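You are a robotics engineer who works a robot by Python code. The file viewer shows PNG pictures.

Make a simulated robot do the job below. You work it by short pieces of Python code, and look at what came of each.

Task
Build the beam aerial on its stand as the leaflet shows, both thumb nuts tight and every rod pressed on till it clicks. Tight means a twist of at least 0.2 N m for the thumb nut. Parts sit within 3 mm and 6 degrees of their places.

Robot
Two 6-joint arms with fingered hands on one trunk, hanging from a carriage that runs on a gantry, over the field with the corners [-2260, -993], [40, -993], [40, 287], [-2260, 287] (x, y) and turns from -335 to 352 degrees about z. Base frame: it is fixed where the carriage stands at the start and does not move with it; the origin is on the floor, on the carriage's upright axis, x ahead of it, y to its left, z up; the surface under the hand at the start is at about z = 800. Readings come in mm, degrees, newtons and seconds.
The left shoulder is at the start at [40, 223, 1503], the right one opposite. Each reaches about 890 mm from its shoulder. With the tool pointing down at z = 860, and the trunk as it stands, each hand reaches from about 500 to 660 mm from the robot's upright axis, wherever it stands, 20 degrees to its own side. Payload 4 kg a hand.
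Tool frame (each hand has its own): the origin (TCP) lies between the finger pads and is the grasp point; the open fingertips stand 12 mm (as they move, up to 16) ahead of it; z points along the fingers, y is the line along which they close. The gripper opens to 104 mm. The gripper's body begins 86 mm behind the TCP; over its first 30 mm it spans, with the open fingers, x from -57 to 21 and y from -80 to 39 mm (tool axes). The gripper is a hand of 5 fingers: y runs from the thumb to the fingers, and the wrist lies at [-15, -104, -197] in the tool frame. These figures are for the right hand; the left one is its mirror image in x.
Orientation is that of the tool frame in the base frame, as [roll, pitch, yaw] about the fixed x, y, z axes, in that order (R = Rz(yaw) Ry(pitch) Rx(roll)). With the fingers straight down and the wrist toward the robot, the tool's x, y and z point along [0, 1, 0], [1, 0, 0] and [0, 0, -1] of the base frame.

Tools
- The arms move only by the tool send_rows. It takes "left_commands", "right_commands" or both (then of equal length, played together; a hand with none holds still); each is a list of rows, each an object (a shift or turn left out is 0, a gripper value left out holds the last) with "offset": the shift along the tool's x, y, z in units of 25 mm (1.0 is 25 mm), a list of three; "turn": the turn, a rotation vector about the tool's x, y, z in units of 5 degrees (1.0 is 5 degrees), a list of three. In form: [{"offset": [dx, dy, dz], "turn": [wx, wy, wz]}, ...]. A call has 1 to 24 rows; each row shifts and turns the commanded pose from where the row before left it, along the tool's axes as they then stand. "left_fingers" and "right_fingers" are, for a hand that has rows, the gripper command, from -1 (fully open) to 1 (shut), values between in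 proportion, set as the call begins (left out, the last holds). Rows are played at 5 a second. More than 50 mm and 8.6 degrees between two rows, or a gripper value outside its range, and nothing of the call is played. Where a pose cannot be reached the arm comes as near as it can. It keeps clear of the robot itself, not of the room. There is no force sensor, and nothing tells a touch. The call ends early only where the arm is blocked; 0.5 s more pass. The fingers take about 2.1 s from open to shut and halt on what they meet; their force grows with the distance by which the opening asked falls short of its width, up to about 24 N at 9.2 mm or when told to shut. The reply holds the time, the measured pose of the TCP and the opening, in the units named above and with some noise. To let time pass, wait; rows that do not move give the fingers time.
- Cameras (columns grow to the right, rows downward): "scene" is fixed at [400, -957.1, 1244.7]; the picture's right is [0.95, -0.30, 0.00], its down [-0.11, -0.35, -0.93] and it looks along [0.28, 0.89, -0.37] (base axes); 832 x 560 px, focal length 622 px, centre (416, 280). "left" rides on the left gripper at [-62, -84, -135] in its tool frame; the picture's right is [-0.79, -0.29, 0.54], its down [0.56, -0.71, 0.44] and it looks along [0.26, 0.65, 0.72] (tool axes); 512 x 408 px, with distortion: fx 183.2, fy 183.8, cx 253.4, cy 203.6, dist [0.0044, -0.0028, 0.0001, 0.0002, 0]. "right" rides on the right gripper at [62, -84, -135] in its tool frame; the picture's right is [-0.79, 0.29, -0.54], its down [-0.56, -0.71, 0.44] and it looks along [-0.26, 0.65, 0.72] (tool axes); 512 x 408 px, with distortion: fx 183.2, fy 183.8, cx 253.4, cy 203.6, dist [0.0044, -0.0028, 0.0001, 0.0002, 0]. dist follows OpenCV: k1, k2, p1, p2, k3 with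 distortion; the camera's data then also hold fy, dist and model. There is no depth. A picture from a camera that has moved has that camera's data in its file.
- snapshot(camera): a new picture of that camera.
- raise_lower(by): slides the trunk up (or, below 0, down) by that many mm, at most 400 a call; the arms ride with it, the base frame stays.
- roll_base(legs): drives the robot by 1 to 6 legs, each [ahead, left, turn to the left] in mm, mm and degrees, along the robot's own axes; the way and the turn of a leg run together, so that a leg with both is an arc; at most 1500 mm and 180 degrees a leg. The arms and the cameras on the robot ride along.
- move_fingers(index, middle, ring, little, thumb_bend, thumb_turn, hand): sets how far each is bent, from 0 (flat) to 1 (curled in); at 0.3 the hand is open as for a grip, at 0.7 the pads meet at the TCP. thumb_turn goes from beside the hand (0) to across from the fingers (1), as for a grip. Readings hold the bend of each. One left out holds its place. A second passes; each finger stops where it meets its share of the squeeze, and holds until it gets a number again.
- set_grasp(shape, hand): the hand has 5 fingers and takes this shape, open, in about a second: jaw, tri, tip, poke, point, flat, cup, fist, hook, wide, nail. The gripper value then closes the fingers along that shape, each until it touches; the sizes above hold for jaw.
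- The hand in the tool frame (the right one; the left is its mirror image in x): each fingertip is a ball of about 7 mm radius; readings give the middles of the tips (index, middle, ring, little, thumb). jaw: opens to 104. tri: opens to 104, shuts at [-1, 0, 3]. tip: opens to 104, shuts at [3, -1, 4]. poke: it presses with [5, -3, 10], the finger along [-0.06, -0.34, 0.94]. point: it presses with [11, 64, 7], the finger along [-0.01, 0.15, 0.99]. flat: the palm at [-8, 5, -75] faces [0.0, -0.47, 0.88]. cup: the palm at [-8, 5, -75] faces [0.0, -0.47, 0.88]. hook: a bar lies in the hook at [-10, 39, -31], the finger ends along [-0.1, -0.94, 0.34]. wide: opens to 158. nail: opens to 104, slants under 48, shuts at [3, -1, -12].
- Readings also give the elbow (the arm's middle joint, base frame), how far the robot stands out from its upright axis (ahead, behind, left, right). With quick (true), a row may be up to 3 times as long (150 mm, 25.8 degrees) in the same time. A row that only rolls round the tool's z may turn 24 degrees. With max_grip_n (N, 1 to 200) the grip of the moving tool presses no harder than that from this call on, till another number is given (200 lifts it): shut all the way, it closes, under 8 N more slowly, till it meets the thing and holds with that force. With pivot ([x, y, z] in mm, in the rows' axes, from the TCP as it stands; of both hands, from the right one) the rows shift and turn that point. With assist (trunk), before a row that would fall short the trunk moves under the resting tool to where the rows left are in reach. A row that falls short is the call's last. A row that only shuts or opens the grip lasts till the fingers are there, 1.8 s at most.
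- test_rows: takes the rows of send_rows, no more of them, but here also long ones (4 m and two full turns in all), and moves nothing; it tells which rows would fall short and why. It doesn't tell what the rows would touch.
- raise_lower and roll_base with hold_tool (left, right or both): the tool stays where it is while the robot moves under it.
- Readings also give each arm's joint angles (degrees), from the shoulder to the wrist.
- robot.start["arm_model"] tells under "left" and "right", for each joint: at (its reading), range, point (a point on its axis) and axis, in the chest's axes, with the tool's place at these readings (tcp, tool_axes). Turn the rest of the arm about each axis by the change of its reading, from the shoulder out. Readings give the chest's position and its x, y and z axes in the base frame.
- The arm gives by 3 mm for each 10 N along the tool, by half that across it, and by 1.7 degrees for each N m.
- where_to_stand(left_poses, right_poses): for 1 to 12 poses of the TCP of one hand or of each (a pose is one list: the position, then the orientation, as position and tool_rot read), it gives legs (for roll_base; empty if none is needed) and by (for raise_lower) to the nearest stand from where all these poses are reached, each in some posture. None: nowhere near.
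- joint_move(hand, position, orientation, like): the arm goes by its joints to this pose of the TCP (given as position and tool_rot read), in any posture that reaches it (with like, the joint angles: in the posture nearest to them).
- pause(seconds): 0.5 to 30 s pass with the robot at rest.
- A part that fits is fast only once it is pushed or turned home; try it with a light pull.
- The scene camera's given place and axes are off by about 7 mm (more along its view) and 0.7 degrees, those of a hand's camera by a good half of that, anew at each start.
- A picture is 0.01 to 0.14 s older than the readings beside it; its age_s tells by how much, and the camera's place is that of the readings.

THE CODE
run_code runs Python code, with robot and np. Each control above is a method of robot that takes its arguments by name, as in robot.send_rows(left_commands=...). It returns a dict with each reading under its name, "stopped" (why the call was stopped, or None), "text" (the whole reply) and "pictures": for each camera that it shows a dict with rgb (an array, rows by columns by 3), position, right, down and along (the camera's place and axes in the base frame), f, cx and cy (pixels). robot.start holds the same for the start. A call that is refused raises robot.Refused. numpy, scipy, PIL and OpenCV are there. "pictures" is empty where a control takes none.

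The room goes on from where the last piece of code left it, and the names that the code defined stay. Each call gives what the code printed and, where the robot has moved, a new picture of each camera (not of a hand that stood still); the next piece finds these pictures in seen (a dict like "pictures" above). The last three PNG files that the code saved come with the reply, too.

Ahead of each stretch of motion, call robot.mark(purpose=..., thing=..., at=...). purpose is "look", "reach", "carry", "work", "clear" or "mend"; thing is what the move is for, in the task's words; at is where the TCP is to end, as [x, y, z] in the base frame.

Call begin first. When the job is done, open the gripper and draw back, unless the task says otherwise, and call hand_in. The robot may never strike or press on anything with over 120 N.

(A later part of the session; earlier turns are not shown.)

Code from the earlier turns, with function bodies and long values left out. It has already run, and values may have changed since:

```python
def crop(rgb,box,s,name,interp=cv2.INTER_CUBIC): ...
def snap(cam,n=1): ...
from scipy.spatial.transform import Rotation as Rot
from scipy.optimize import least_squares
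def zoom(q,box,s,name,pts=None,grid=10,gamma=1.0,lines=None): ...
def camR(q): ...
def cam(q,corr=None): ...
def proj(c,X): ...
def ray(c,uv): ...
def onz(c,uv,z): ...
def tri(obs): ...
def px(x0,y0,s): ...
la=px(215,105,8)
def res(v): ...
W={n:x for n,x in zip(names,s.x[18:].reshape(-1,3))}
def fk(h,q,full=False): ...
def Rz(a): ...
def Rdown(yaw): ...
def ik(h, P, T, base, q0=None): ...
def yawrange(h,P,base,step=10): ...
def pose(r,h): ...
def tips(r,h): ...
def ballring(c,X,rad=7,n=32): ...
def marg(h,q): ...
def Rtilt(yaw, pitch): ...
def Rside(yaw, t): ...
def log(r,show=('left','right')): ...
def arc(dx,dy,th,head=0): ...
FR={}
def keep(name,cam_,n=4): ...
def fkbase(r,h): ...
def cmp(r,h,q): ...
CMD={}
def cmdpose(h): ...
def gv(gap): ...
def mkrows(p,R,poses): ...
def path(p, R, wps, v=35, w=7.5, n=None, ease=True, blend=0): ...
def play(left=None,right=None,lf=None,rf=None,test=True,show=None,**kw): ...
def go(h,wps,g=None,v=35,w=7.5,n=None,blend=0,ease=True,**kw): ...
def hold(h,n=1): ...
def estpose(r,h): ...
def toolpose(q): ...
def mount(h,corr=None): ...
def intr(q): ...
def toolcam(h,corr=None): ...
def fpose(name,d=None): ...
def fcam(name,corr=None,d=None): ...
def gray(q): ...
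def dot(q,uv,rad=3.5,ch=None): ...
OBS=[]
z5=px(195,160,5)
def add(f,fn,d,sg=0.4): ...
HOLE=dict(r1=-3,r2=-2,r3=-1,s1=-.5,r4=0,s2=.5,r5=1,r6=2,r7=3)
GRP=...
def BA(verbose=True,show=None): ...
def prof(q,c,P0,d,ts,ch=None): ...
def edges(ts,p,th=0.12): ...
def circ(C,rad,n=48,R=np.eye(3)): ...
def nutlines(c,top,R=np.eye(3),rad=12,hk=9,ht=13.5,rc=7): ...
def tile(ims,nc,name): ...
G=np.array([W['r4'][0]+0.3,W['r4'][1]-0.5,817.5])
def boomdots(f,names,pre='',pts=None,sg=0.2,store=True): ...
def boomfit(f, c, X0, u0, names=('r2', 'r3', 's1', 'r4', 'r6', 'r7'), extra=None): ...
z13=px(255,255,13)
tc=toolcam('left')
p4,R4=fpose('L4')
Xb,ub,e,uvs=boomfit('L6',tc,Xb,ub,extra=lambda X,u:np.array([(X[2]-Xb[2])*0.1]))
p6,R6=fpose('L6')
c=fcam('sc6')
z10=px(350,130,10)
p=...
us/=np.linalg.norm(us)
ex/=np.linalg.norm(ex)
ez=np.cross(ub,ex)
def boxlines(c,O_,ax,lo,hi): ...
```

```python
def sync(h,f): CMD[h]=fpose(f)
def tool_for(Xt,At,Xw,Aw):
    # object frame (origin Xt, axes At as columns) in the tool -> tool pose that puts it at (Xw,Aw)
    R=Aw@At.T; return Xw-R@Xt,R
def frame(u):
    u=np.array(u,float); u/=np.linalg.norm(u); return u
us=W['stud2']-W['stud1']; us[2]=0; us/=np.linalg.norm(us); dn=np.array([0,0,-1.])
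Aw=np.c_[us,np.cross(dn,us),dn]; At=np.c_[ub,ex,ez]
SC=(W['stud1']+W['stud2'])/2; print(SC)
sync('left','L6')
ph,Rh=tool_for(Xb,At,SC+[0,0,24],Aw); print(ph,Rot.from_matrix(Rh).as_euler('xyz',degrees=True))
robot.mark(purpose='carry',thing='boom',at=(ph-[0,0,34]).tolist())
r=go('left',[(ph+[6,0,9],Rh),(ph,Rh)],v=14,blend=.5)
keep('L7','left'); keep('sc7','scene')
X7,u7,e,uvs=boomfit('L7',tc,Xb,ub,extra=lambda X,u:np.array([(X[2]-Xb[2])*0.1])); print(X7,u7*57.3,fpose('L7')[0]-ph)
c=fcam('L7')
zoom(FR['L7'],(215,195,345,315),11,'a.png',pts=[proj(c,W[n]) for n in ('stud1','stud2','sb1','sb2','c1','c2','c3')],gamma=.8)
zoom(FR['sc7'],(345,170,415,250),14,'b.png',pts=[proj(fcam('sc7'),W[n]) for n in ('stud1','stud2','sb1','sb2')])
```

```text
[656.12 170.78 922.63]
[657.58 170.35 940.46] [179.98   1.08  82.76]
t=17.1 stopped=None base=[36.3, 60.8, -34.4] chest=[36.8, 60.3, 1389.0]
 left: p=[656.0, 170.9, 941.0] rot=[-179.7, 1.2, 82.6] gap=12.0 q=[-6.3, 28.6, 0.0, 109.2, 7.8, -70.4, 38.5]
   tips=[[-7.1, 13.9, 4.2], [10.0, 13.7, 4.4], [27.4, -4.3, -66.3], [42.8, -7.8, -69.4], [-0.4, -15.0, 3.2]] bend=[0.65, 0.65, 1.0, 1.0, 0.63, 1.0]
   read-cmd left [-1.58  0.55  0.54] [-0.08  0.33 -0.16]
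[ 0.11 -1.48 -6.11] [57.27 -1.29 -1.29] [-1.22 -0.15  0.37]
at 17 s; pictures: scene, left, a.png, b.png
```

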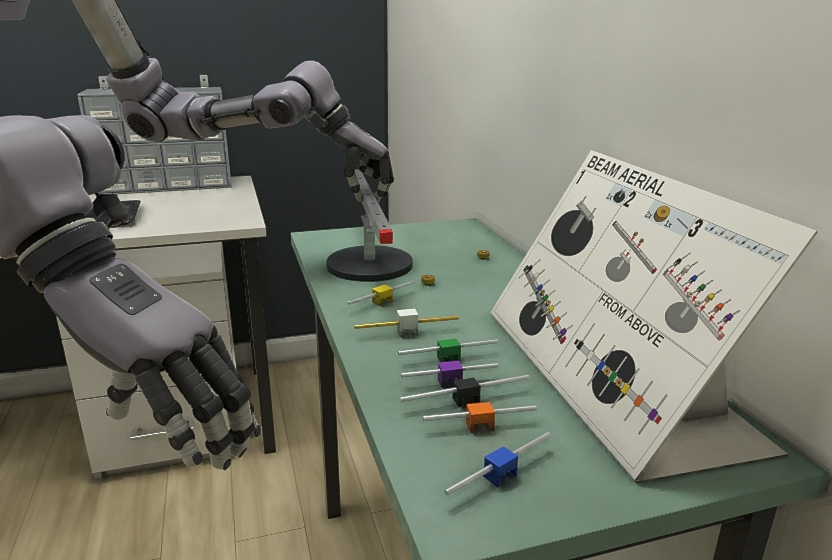

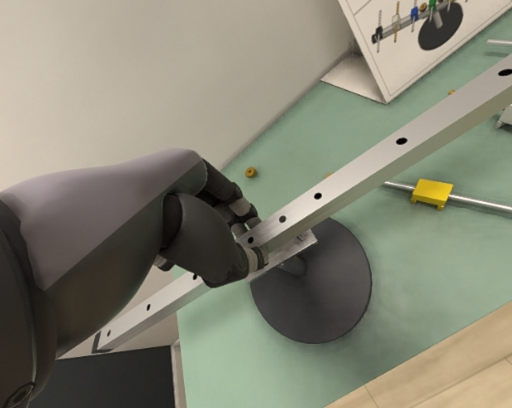

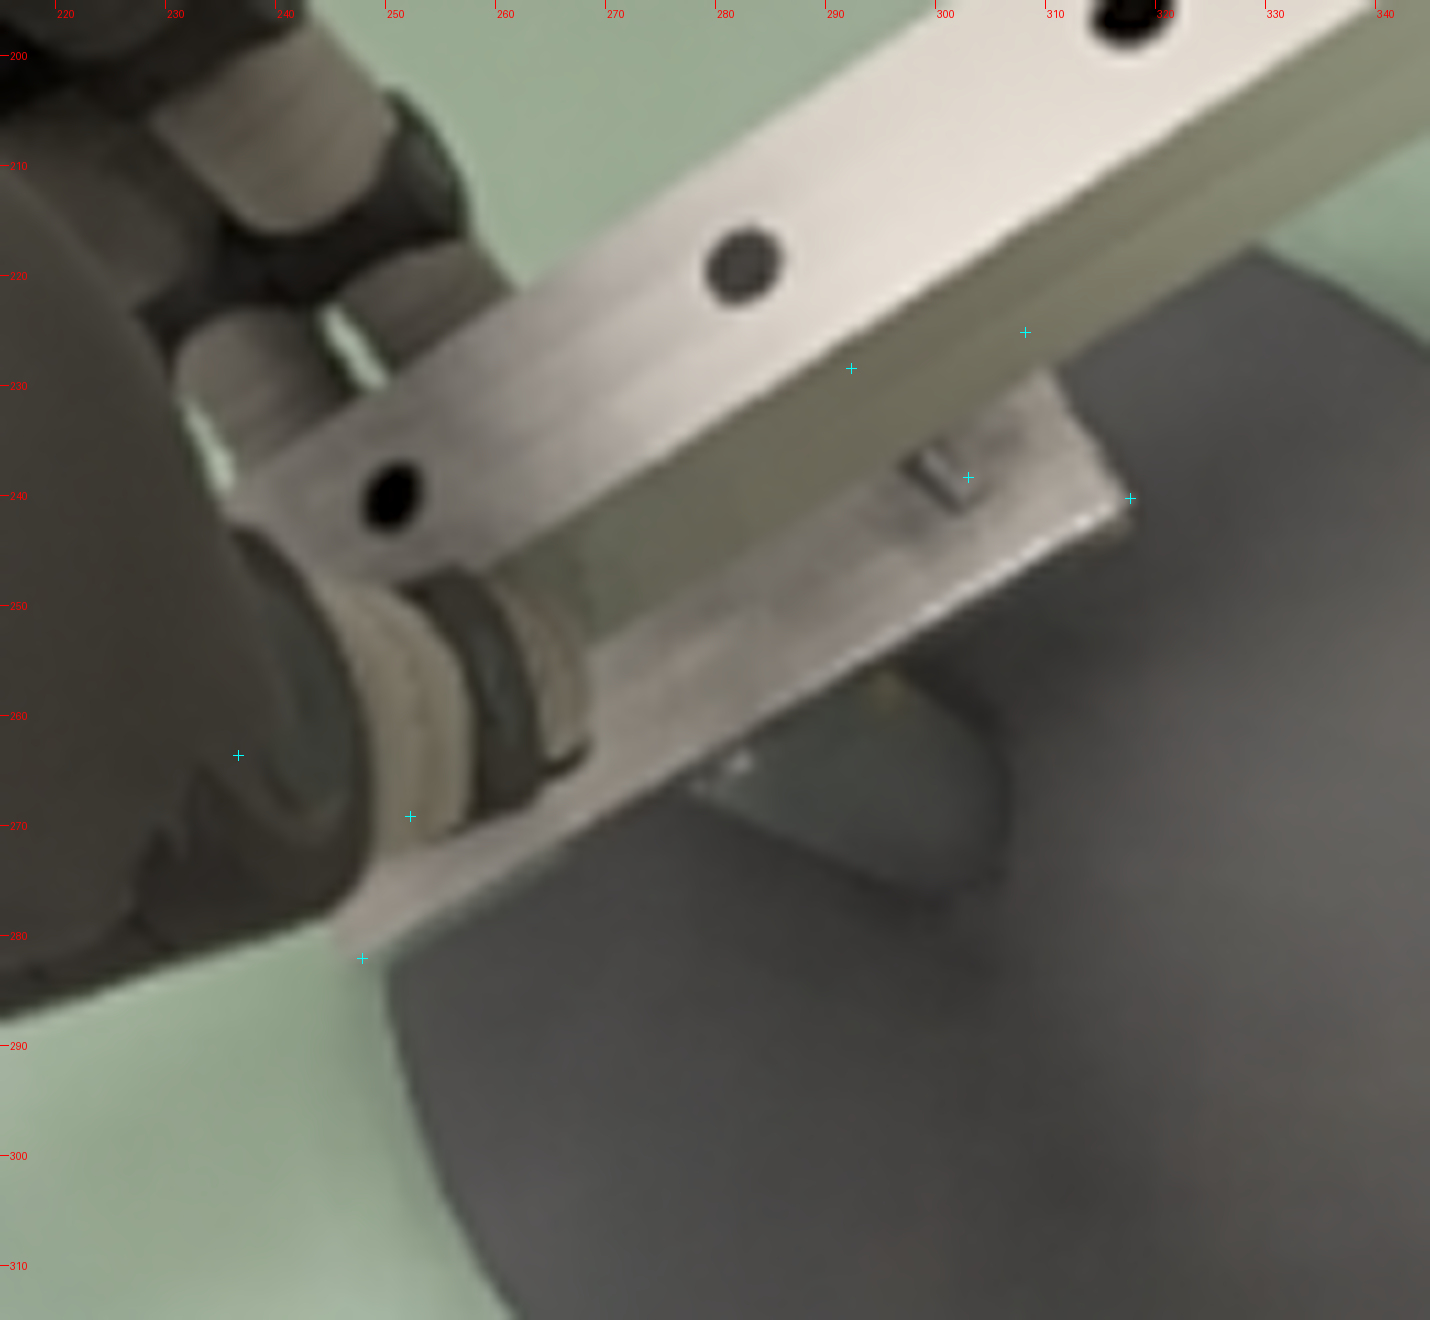

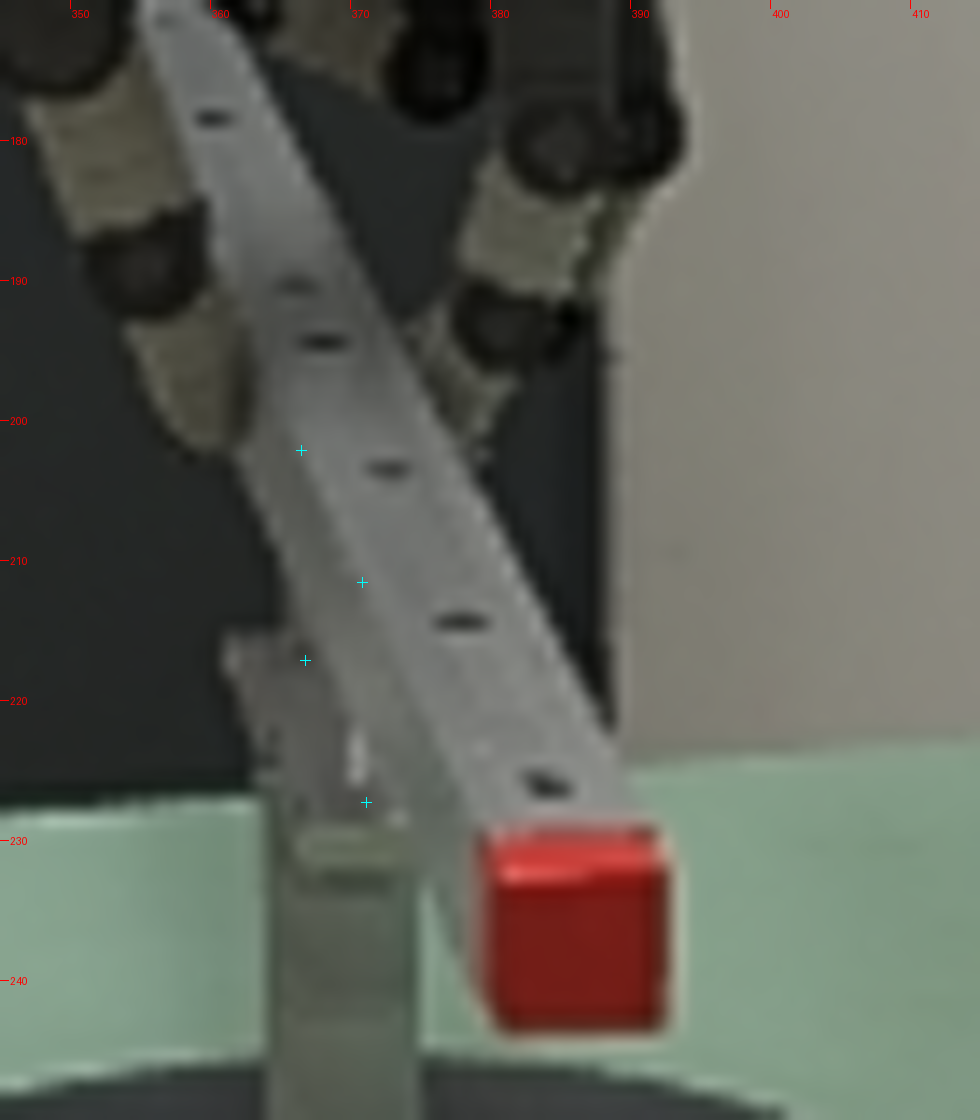

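```python
add('L7',px(215,195,11),dict(c2=(1131,507),c3=(360,961),sb1=(962,486)),0.5)
OBS.append(('L7','nutB',dot(FR['L7'],proj(fcam('L7'),W['nutB']),2.5),0.4))
BA(show=['stud1','stud2'])
tc=toolcam('left'); p4,R4=fpose('L4'); Xb=R4.T@(W['r4']-p4)
Xb,ub,e,uvs=boomfit('L7',tc,Xb,u7,extra=lambda X,u:np.array([(X[2]-Xb[2])*0.1]))
ex=np.cross([0,0,1],ub); ex/=np.linalg.norm(ex); ez=np.cross(ub,ex); At=np.c_[ub,ex,ez]
us=W['stud2']-W['stud1']; us[2]=0; us/=np.linalg.norm(us); Aw=np.c_[us,np.cross(dn,us),dn]; SC=(W['stud1']+W['stud2'])/2
p7,R7=fpose('L7')
for k,n in ((-34,'stud1'),(34,'stud2')): print('hole-stud',p7+R7@(Xb+ub*k+ez*20)-W[n])
sync('left','L7')
ph,Rh=tool_for(Xb,At,SC+[0,0,22],Aw)
r=play(left=[(ph,Rh),(ph-[0,0,2],Rh),(ph-[0,0,4.5],Rh),(ph-[0,0,7],Rh)])
keep('L8','left'); keep('sc8','scene')
X8,u8,e,uvs=boomfit('L8',tc,Xb,ub,extra=lambda X,u:np.array([(X[2]-Xb[2])*0.1])); print(Xb,ub*57.3,X8,u8*57.3,fpose('L8')[0]-CMD['left'][0])
c=fcam('L8')
zoom(FR['L8'],(215,195,345,315),8,'a.png',pts=[proj(c,W[n]) for n in ('stud1','stud2','sb1','sb2','c1','c2','c3')],gamma=.8)
```

```text
rms 0.4194886428148634
scene [-0.05  2.71  4.76 -0.71 -0.28 -0.74] [2.09 2.02 2.56 0.08 0.09 0.13]
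left [ 0.49  0.21  0.91 -0.02 -0.18 -0.1 ] [0.6  0.62 1.86 0.1  0.09 0.09]
right [-1.63 -0.98 -3.36 -0.13  0.09  0.02] [1.39 1.21 1.52 0.14 0.13 0.09]
L0 [ 0.48  0.41  0.03  0.01 -0.01 -0.01]
L1 [ 0.03  0.09  0.47 -0.    0.01 -0.  ]
L2 [-0.25  0.68  0.09  0.03  0.02  0.  ]
L3 [ 0.08 -0.13 -0.06 -0.01  0.   -0.02]
L4 [ 0.07 -0.36 -0.42 -0.01  0.01  0.01]
L6 [-0.55 -0.23 -0.17 -0.01 -0.02  0.02]
L7 [ 0.16 -0.38  0.13 -0.01 -0.01 -0.  ]
R0 [-0.14  0.14  0.08  0.   -0.   -0.01]
R1 [ 0.12  0.13  0.14  0.02 -0.03  0.01]
R3 [-0.04 -0.22 -0.21 -0.02  0.04 -0.01]
stud1 [652.79 137.27 922.22] [1.21 0.79 1.59]
stud2 [660.01 204.86 922.18] [1.24 0.85 1.59]
tip left [-0.09  0.3 ]
tip left [0.16 0.14]
hole-stud [-1.04 -0.72  4.52]
hole-stud [-1.18 -0.68  4.61]
t=18.2 stopped=None base=[36.3, 60.8, -34.4] chest=[36.8, 60.3, 1389.0]
 left: p=[658.2, 169.7, 930.3] rot=[179.8, 1.3, 82.7] gap=12.0 q=[-6.5, 27.9, 0.0, 107.6, 7.0, -68.2, 38.2]
   tips=[[-7.1, 13.9, 4.2], [10.0, 13.7, 4.4], [26.6, -3.4, -65.7], [43.1, -7.1, -70.2], [-0.4, -15.0, 3.2]] bend=[0.65, 0.65, 1.0, 1.0, 0.63, 1.0]
   read-cmd left [ 0.66 -0.84 -1.1 ] [-0.04 -0.17  0.08]
[ 0.25 -1.2  -5.81] [57.27 -1.28 -1.29] [-0.07 -1.36 -5.81] [57.24 -1.99 -1.67] [ 1.03 -0.15 -0.61]
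at 18 s; pictures: scene, left, a.png
```

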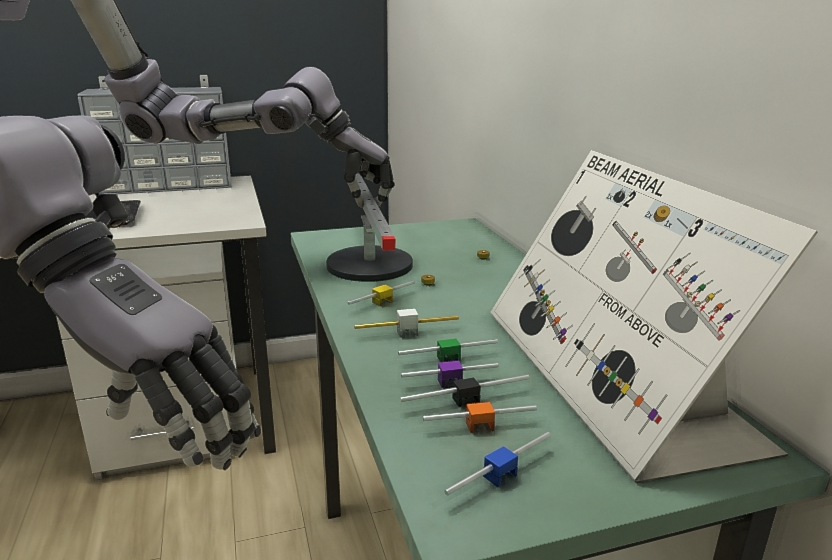

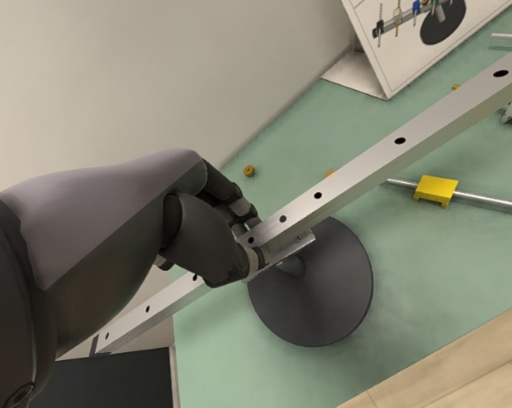

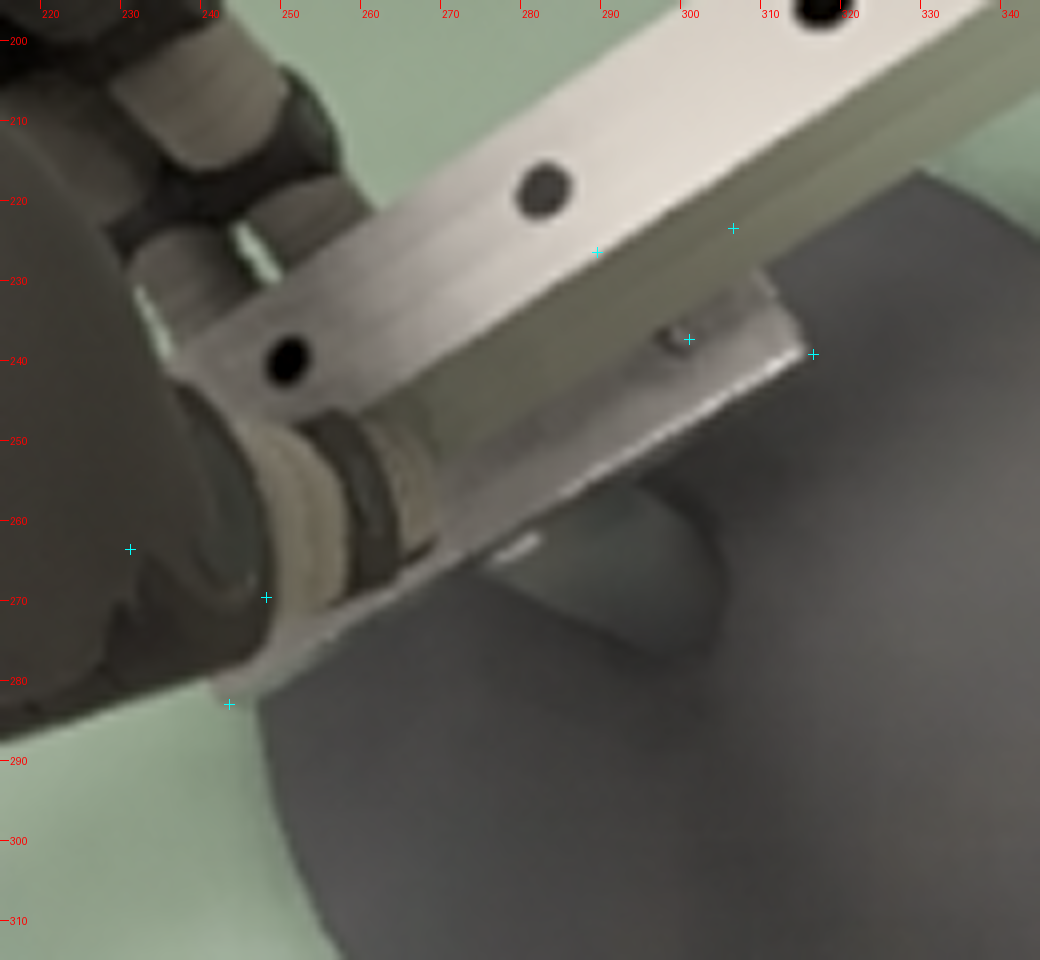

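```python
p,R=CMD['left']
r=go('left',[(p+[-0.5,0,-25.5],R)],v=6)
keep('L9','left'); keep('sc9','scene')
X9,u9,e,uvs=boomfit('L9',tc,X8,u8,extra=lambda X,u:np.array([(X[2]-Xb[2])*0.1])); p9,R9=fpose('L9')
print(X9,u9*57.3,p9-CMD['left'][0],'boom top',p9+R9@X9,R9@u9*57.3,W['sb1'])
zoom(FR['L9'],(215,180,345,300),8,'a.png',gamma=.8)
zoom(FR['sc9'],(345,185,415,275),11,'b.png',pts=[proj(fcam('sc7'),W[n]) for n in ('stud1','stud2')])
```

```text
t=19.7 stopped=None base=[36.3, 60.8, -34.4] chest=[36.9, 60.3, 1389.1]
 left: p=[657.5, 169.3, 905.6] rot=[179.8, 1.3, 82.6] gap=11.5 q=[-6.6, 25.7, 0.0, 103.7, 5.3, -64.2, 37.1]
   tips=[[-6.7, 12.8, 3.8], [10.0, 13.7, 4.4], [26.6, -3.4, -65.7], [43.1, -7.1, -70.2], [0.3, -15.7, 3.2]] bend=[0.65, 0.66, 1.0, 1.0, 0.63, 1.0]
   read-cmd left [ 0.46 -1.24 -0.3 ] [-0.04 -0.17 -0.02]
[ 0.14 -1.72 -6.19] [57.26 -1.64 -1.25] [ 1.06 -0.22  0.03] boom top [656.4  170.81 912.12] [ 5.69 57.02 -0.07] [652.76 137.29 891.85]
at 20 s; pictures: scene, left, a.png, b.png
```

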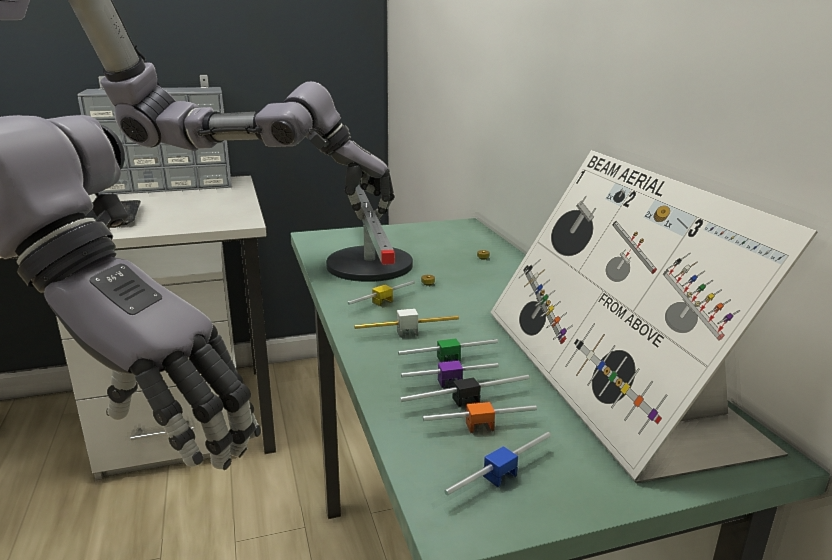

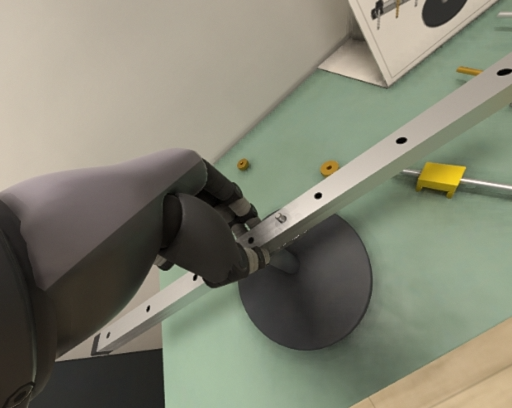

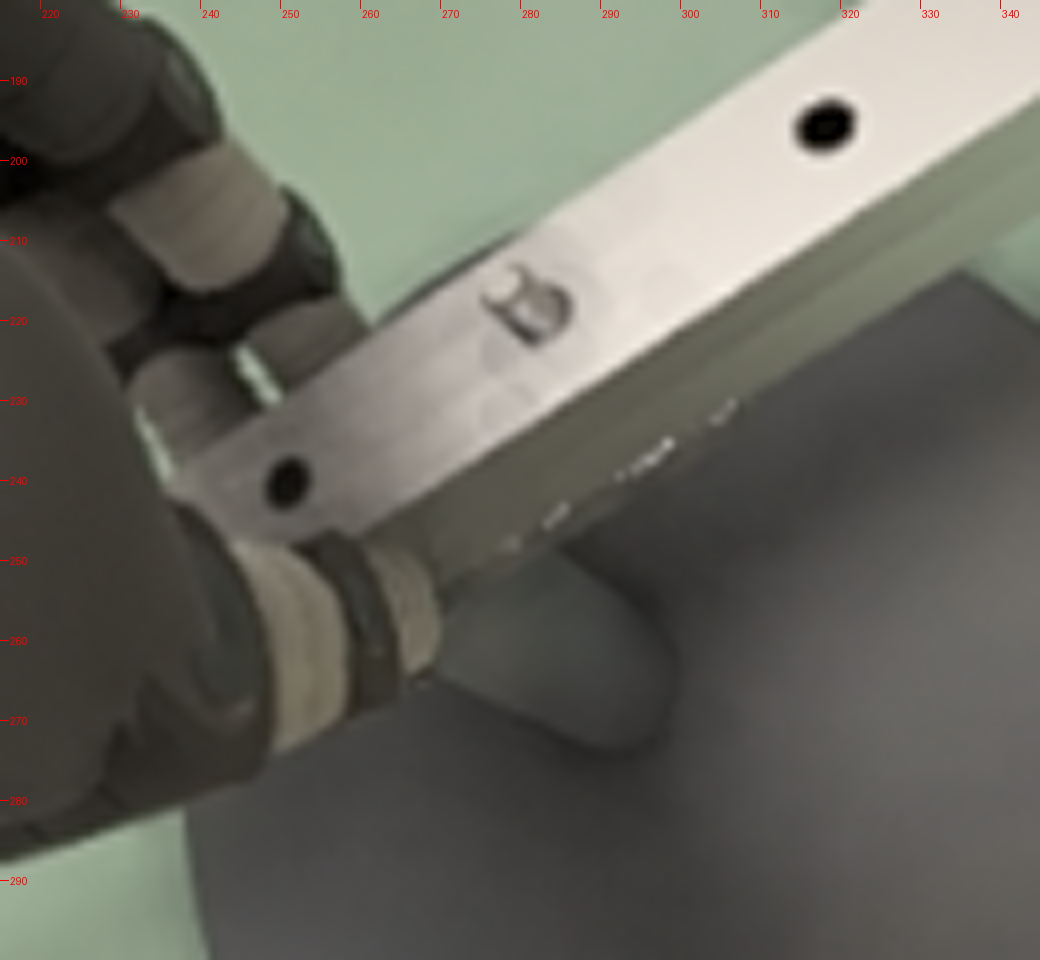

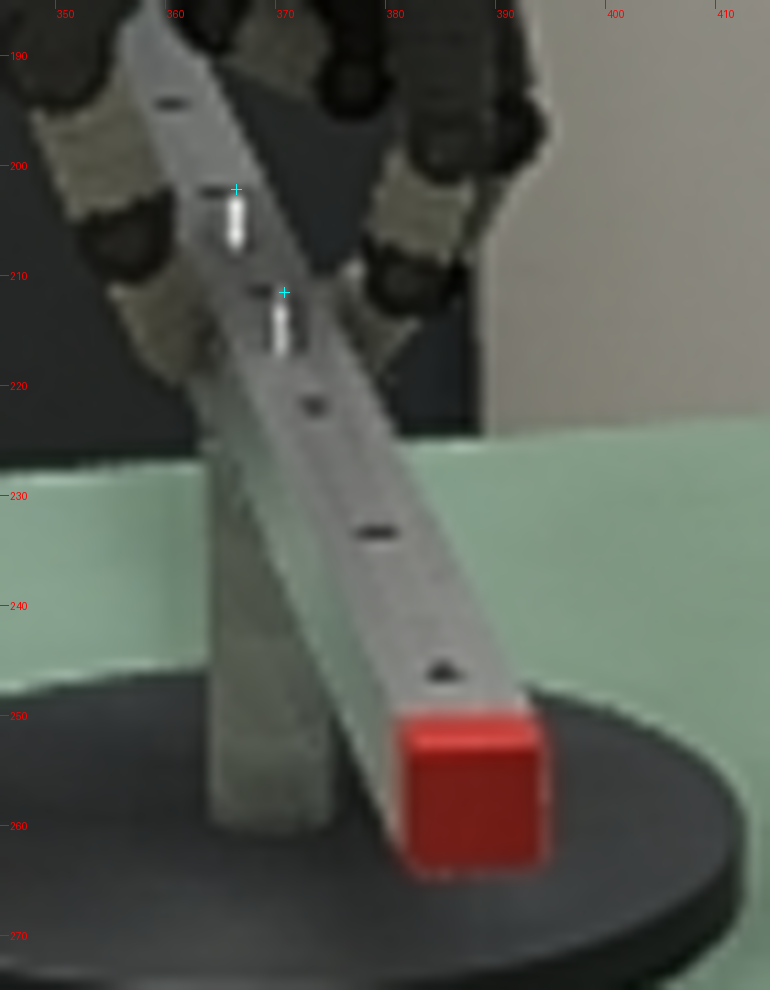

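```python
base=(36.8,60.3,-34.4)
for y in (10,0,-10,-20,-30):
    print(y,[(round(e,1),np.round(q).astype(int).tolist()) for q,e in [ik('left',[888.9,148.2,815],Rdown(y),(*base,z)) for z in (1290,1275)]])
robot.mark(purpose='clear',thing='boom',at=[657,170,950])
p,R=CMD['left']
r=play(left=hold('left'),lf=gv(40),show=())
robot.mark(purpose='reach',thing='thumb nut',at=[888.9,148.2,815])
r=go('left',[(p+[0,0,50],R),([760,162,965],Rdown(-8)),([887,148,965],Rdown(-10))],v=30,blend=.8)
keep('L10','left'); keep('sc10','scene')
r=log(robot.raise_lower(by=-108),('left',))
keep('L11','left'); keep('sc11','scene'); keep('R11','right')
print(fpose('L10')[0],fpose('L11')[0])
```

```text
10 [(np.float64(0.0), [51, 19, 0, 20, -11, -41, 39]), (np.float64(0.0), [48, 20, 0, 29, -9, -47, 37])]
0 [(np.float64(0.0), [49, 21, 0, 25, 0, -41, 23]), (np.float64(0.0), [46, 21, 0, 33, 1, -46, 23])]
-10 [(np.float64(0.0), [49, 22, 0, 26, 11, -41, 6]), (np.float64(0.0), [46, 23, 0, 33, 12, -45, 7])]
-20 [(np.float64(0.0), [55, 24, 0, 17, 23, -38, -15]), (np.float64(0.0), [48, 25, 0, 30, 22, -45, -10])]
-30 [(np.float64(8.1), [60, 26, 0, 9, 34, -38, -35]), (np.float64(1.1), [57, 26, 0, 17, 33, -43, -31])]
t=21.2 stopped=None base=[36.3, 60.8, -34.4] chest=[36.9, 60.3, 1389.0]
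   read-cmd left [ 0.36 -0.14 -0.3 ] [-0.01  0.03  0.08]
t=23.9 stopped=None base=[36.3, 60.8, -34.4] chest=[37.0, 60.4, 1389.0]
 left: p=[888.2, 146.7, 963.9] rot=[-179.7, -0.1, 79.5] gap=39.7 q=[43.9, 24.2, 0.0, 43.8, 12.2, -53.9, 8.4]
   tips=[[-7.7, 26.6, 3.0], [9.3, 26.8, 4.1], [26.1, -6.8, -56.0], [42.0, -9.7, -61.8], [0.2, -27.8, 3.2]] bend=[0.54, 0.55, 0.95, 0.96, 0.54, 1.0]
   read-cmd left [ 1.2 -1.3 -1.1] [ 0.15  0.28 -0.5 ]
t=25.7 stopped=None base=[36.3, 60.8, -34.4] chest=[36.9, 60.2, 1279.8]
 left: p=[887.2, 147.3, 858.1] rot=[-179.8, -0.1, 79.7] gap=39.7 q=[43.6, 24.3, 0.0, 44.6, 12.1, -54.3, 8.6]
   tips=[[-7.7, 26.6, 3.0], [9.3, 26.8, 4.1], [26.1, -6.8, -56.0], [42.0, -9.7, -61.8], [0.2, -27.8, 3.2]] bend=[0.54, 0.55, 0.95, 0.96, 0.54, 1.0]
[888.07 146.73 964.64] [887.71 146.9  857.79]
at 26 s; pictures: scene, right, left
```

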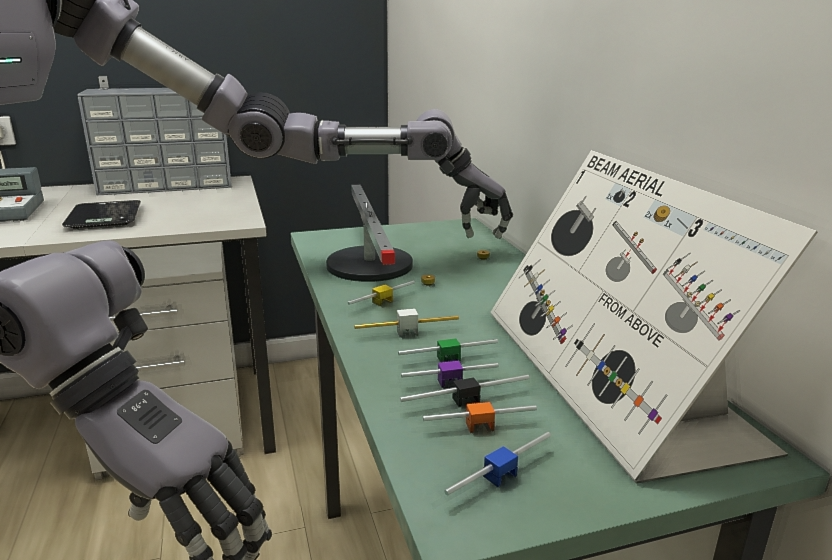

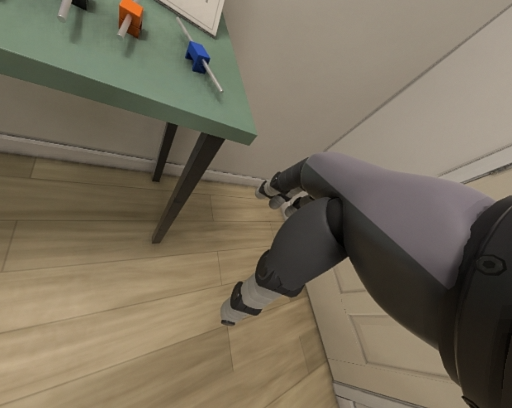

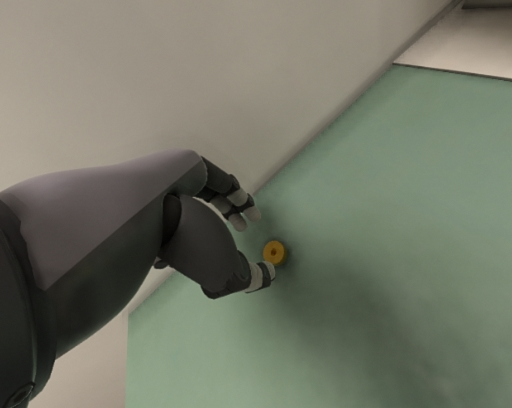

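```python
from scipy.ndimage import map_coordinates, gaussian_filter1d
def samp(a,uv): 
    return map_coordinates(a,[uv[...,1]-.5,uv[...,0]-.5],order=3,mode='nearest')
def rimfit(f,c,top,R=np.eye(3),rad=12.5,free_rad=True,angs=None,span=2.5,verbose=False):
    # fit the bright top face's rim; returns centre (in the plane) and radius
    a=FR[f]['f32']; g=a[...,0]-0.9*a[...,2]; top=np.array(top,float)
    angs=np.radians(np.arange(0,360,8) if angs is None else angs)
    for it in range(3):
        ts=np.arange(rad-span,rad+span,.05); pts=[];w=[]
        for t in angs:
            d=np.cos(t)*R[:,0]+np.sin(t)*R[:,1]; pr=samp(g,proj(c,top+np.outer(ts,d)))
            gr=-np.gradient(gaussian_filter1d(pr,4)); k=gr.argmax()
            if 2<k<len(ts)-3: pts.append([ts[k]*np.cos(t),ts[k]*np.sin(t)]); w.append(gr[k])
        pts=np.array(pts); w=np.array(w); w=np.clip(w/np.median(w),0,1)
        s=least_squares(lambda v:np.r_[w*(np.linalg.norm(pts-v[:2],axis=1)-v[2]),(0 if free_rad else 30)*(v[2]-rad)],[0,0,rad],loss='cauchy',f_scale=.25)
        P=top+pts@R[:,:2].T; top=top+R[:,:2]@s.x[:2]; rad=s.x[2]
    return top,rad,P
ims=[]
for f,n in (('L11','nutB'),('L10','nutB'),('L3','nutA'),('L4','nutA')):
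    c=fcam(f); t,rad,P=rimfit(f,c,W[n]); print(f,n,t-W[n],rad)
    uv=proj(c,W[n]).astype(int); w=36 if n=='nutA' else 18
    ims.append(zoom(FR[f],(uv[0]-w,uv[1]-w,uv[0]+w,uv[1]+w),720//(2*w),None,pts=proj(c,P),lines=nutlines(c,t,rad=rad,hk=10,ht=14)[1:],grid=0,gamma=.6))
tile(ims,2,'a.png')
```

```text
L11 nutB [-0.44  0.17  0.  ] 12.52021034651233
L10 nutB [-0.44 -0.19  0.  ] 12.605978711220823
L3 nutA [-0.02  0.09  0.  ] 12.5036099976847
L4 nutA [0.03 0.11 0.  ] 12.473579837925953
at 26 s; pictures: a.png
```

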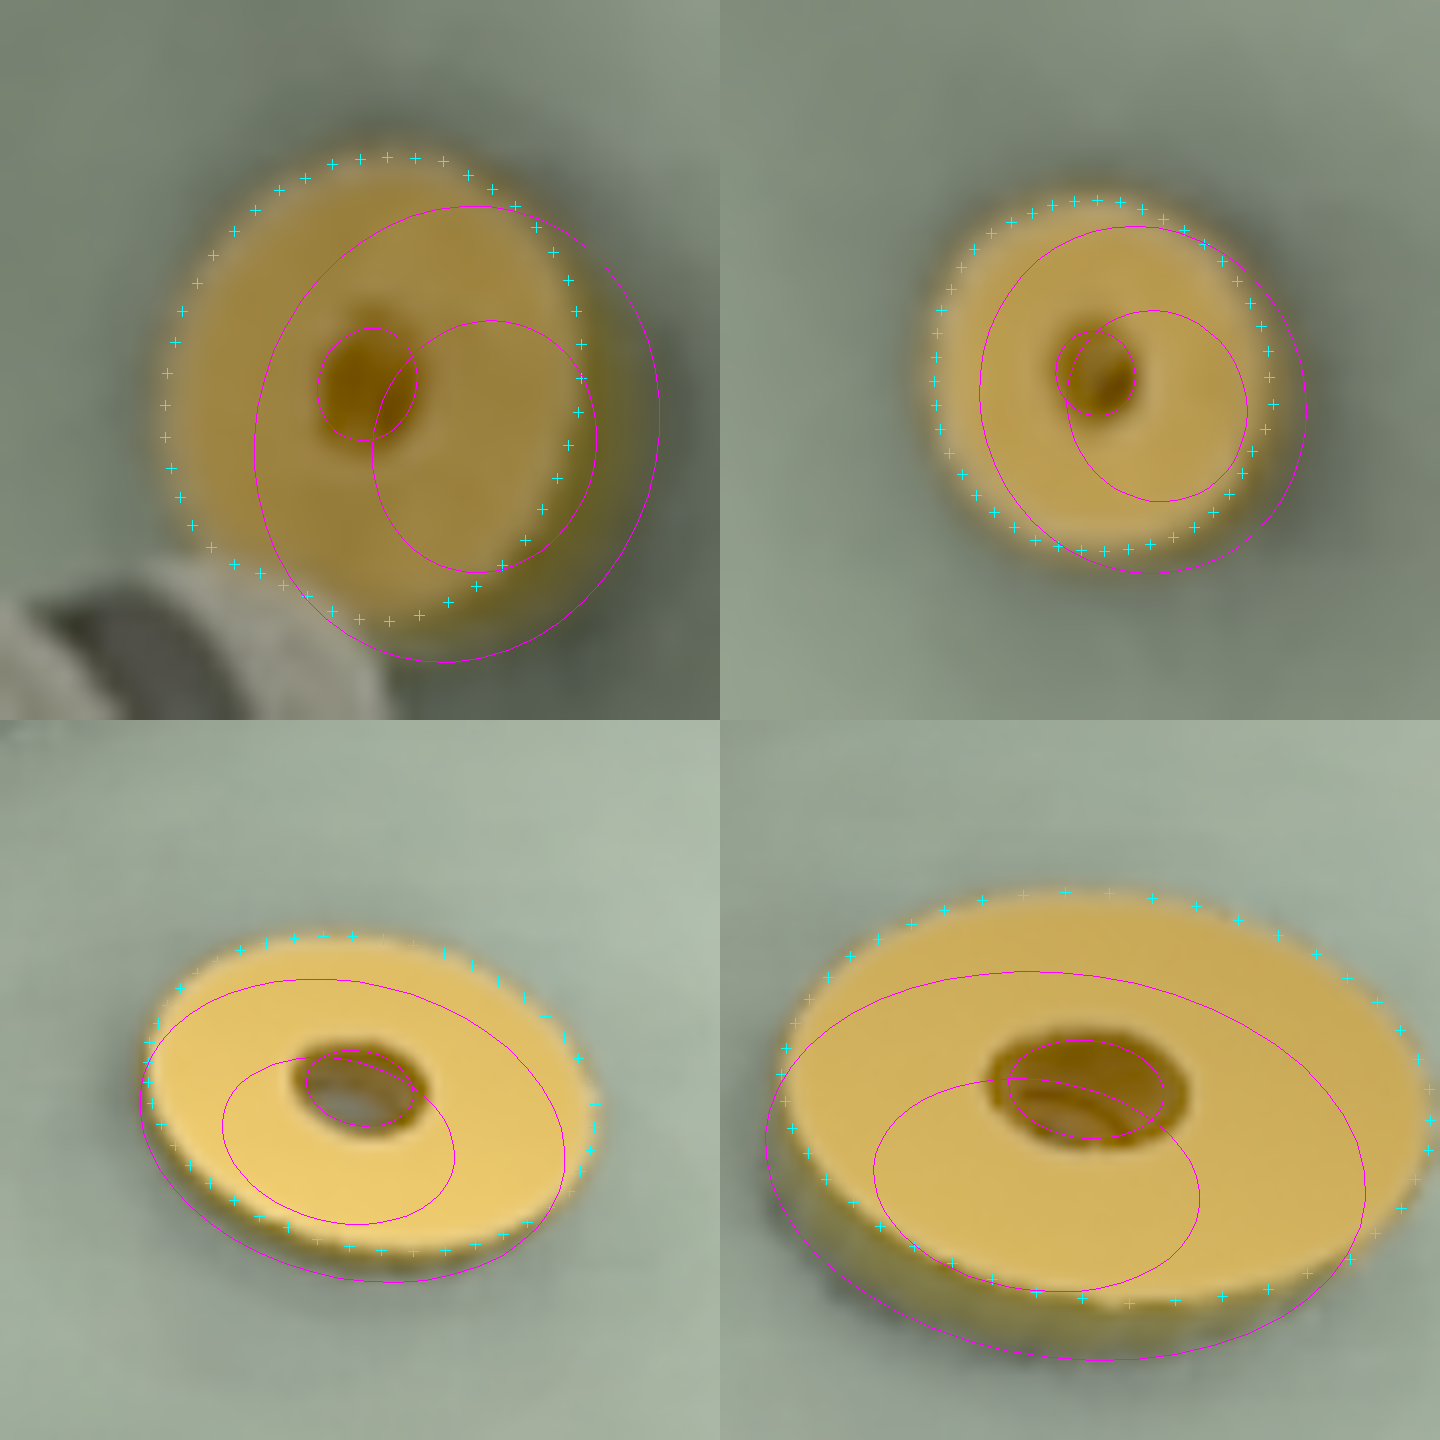

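```python
c=fcam('L11'); t,rad,P=rimfit('L11',c,W['nutB'],free_rad=False)
sync('left','L11'); RG=Rdown(-10)
NOFF=np.array([1.0,0.7,-1.0])  # nut's top centre in the tool frame
G=t-RG@NOFF; print(G)
robot.mark(purpose='reach',thing='thumb nut',at=G.tolist())
r=go('left',[(G+[0,0,18],RG),(G,RG)],v=14,blend=.5)
keep('L12','left'); keep('sc12','scene'); p,R=fpose('L12')
t,rad,P=rimfit('L12',fcam('L12'),t,free_rad=False); print(R.T@(t-p),p-G)
zoom(FR['L12'],(215,195,295,285),10,'a.png',pts=proj(fcam('L12'),P),gamma=.6)
zoom(FR['sc12'],(455,220,515,275),14,'b.png',gamma=.7)
```

```text
[887.79 147.56 815.7 ]
t=27.2 stopped=None base=[36.3, 60.8, -34.4] chest=[36.6, 60.3, 1279.7]
 left: p=[888.7, 146.6, 814.2] rot=[179.7, 0.0, 80.3] gap=39.7 q=[46.4, 22.8, 0.0, 32.0, 11.1, -44.0, 7.3]
   tips=[[-7.7, 26.6, 3.0], [9.3, 26.8, 4.1], [26.1, -6.8, -56.0], [42.0, -9.7, -61.8], [0.2, -27.8, 3.2]] bend=[0.54, 0.55, 0.95, 0.96, 0.54, 1.0]
   read-cmd left [ 0.91 -0.96 -1.5 ] [-0.05 -0.3   0.3 ]
[ 0.83  0.3  -2.23] [ 0.8  -0.14 -1.23]
at 27 s; pictures: scene, left, a.png, b.png
```

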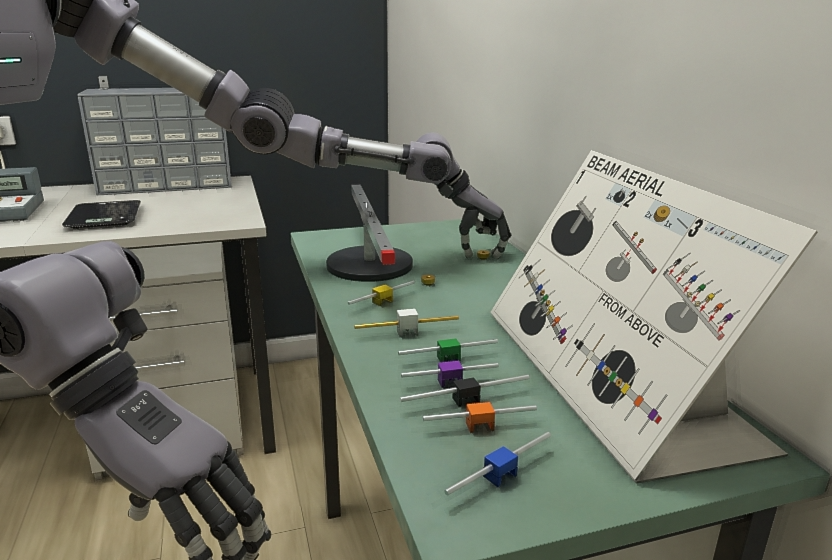

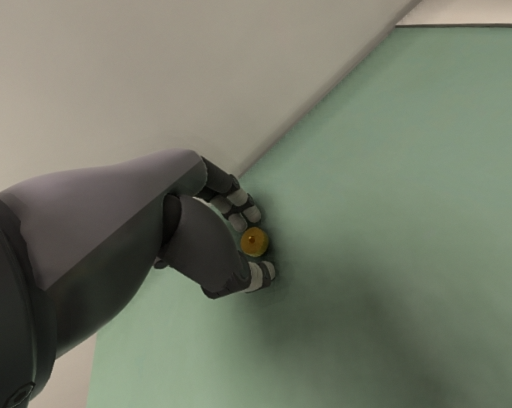

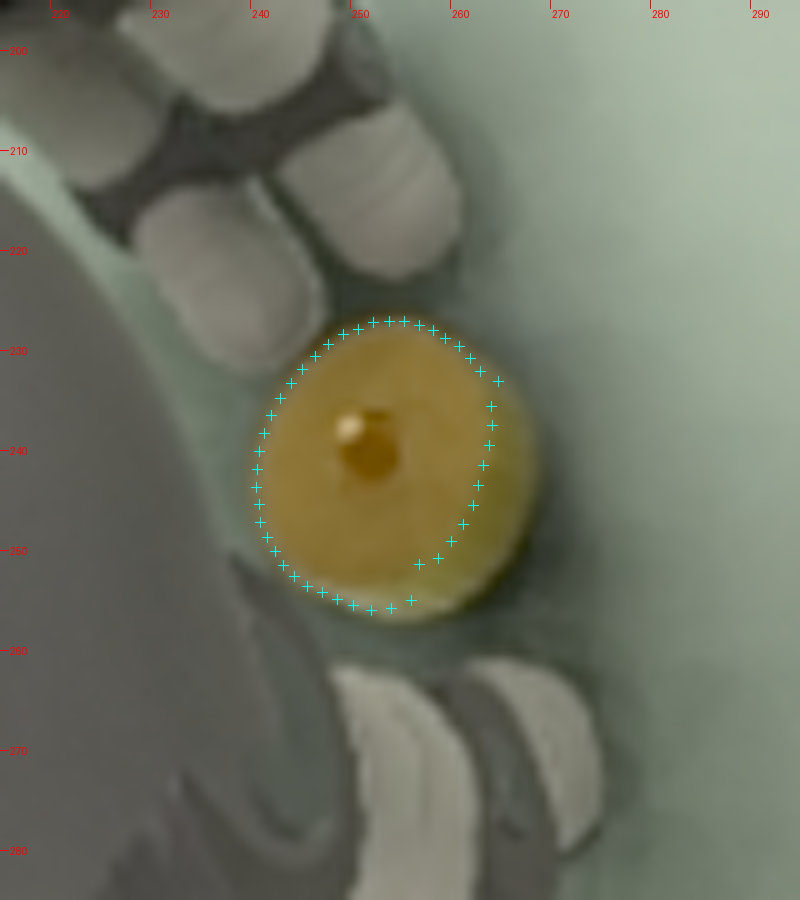

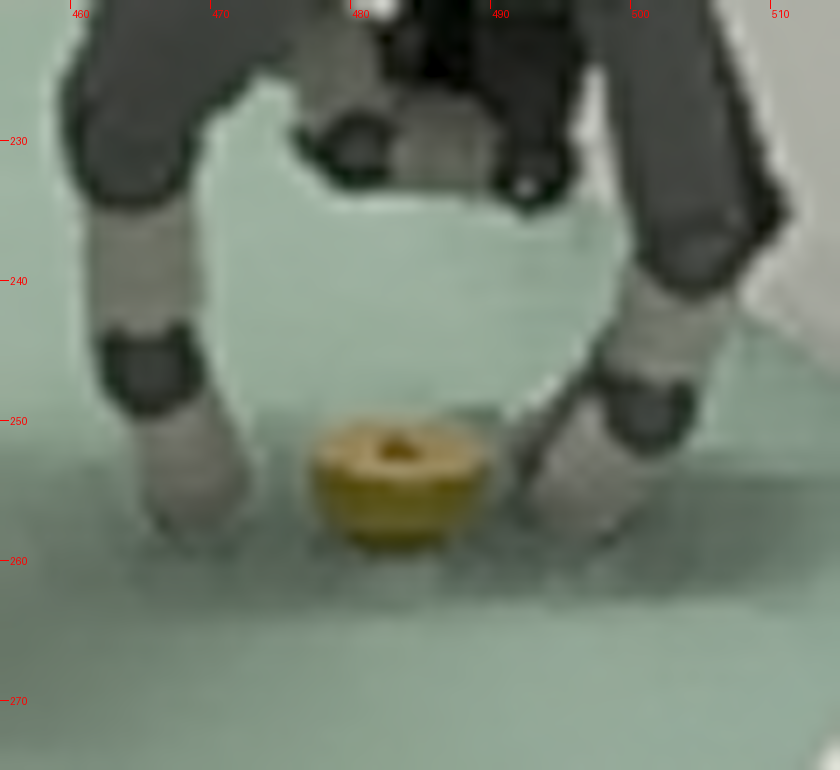

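```python
for hd,y0 in ((-10,50),(-15,100),(-15,75),(-20,140),(-20,115),(-25,170)):
  for z in (1380,1350):
    b=(38,y0,hd,z)
    a=[ik('left',[737,48,815],Rdown(y),b) for y in (-20,-45)]
    rr=[ik('right',[632,-50,905],Rside(-6,t),b) for t in (30,45,55)]
    yr=[yawrange('left',p,b) for p in ([653,137,928],[660,205,928])]
    print(b,[(round(e),round(marg('left',q))) for q,e in a],[(y[0][0],y[1][0]) if y else None for y in yr],[(round(e),round(marg('right',q))) for q,e in rr])
r=play(left=hold('left'),lf=1.0,max_grip_n=12)
keep('L13','left',3)
robot.mark(purpose='carry',thing='thumb nut',at=[660,205,940])
r=log(robot.raise_lower(by=80),('left',))
keep('L14','left'); keep('sc14','scene')
ims=[]
for f in ('L13','L14'):
    t,rad,P=rimfit(f,tc,[0.8,0.3,-2.2],free_rad=False); print(t)
    ims.append(zoom(FR[f],(220,200,290,275),10,None,pts=proj(tc,P),gamma=.6))
tile(ims,2,'a.png')
zoom(FR['sc14'],(455,180,515,275),10,'b.png',gamma=.7)
```

```text
(38, 50, -10, 1380) [(7, 0), (22, 5)] [(-120, 100), (-120, 110)] [(0, 2), (0, 9), (0, 13)]
(38, 50, -10, 1350) [(0, 11), (3, 15)] [(-130, 110), (-130, 120)] [(0, 1), (0, 8), (0, 12)]
(38, 100, -15, 1380) [(5, 9), (16, 2)] [(-130, 100), (-130, 120)] [(0, 4), (0, 10), (0, 14)]
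(38, 100, -15, 1350) [(0, 11), (0, 15)] [(-140, 110), (-140, 130)] [(0, 3), (0, 9), (0, 13)]
(38, 75, -15, 1380) [(0, 14), (10, 7)] [(-130, 110), (-130, 120)] [(0, 1), (0, 7), (0, 11)]
(38, 75, -15, 1350) [(0, 13), (0, 17)] [(-140, 120), (-140, 140)] [(2, 0), (0, 6), (0, 10)]
(38, 140, -20, 1380) [(2, 4), (11, 1)] [(-140, 100), (-140, 120)] [(0, 4), (0, 10), (0, 14)]
(38, 140, -20, 1350) [(0, 12), (0, 16)] [(-150, 110), (-130, 110)] [(0, 3), (0, 10), (0, 13)]
(38, 115, -20, 1380) [(0, 15), (1, 12)] [(-140, 110), (-150, 130)] [(0, 2), (0, 8), (0, 12)]
(38, 115, -20, 1350) [(0, 14), (0, 18)] [(-150, 120), (-130, 100)] [(0, 0), (0, 7), (0, 11)]
(38, 170, -25, 1380) [(0, 15), (2, 13)] [(-150, 110), (-160, 130)] [(0, 4), (0, 10), (1, 14)]
(38, 170, -25, 1350) [(0, 14), (0, 18)] [(-160, 120), (-130, 100)] [(0, 3), (0, 9), (0, 12)]
t=28.9 stopped=None base=[36.3, 60.8, -34.4] chest=[36.7, 60.2, 1279.7]
 left: p=[889.0, 146.4, 814.3] rot=[179.7, 0.0, 80.3] gap=13.5 q=[46.5, 22.8, 0.0, 31.9, 11.1, -43.9, 7.3]
   tips=[[-6.4, 11.9, 4.0], [10.6, 15.2, 3.3], [26.5, -7.0, -60.3], [42.4, -10.0, -65.6], [-0.2, -19.3, 2.9]] bend=[0.65, 0.64, 0.98, 0.99, 0.62, 1.0]
   read-cmd left [ 1.21 -1.16 -1.4 ] [-0.05 -0.3   0.3 ]
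t=30.4 stopped=None base=[36.3, 60.8, -34.4] chest=[36.2, 58.9, 1359.6]
 left: p=[888.9, 146.0, 892.0] rot=[179.7, 0.0, 80.2] gap=13.0 q=[46.7, 22.7, 0.0, 31.4, 11.1, -43.7, 7.2]
   tips=[[-5.8, 10.9, 5.5], [10.6, 15.2, 3.3], [27.7, -3.9, -66.4], [42.9, -7.2, -70.7], [-0.2, -19.3, 2.9]] bend=[0.66, 0.64, 1.0, 1.0, 0.62, 1.0]
[-0.48  0.02 -2.2 ]
[ 0.07  2.01 -2.2 ]
at 30 s; pictures: scene, right, left, a.png, b.png
```

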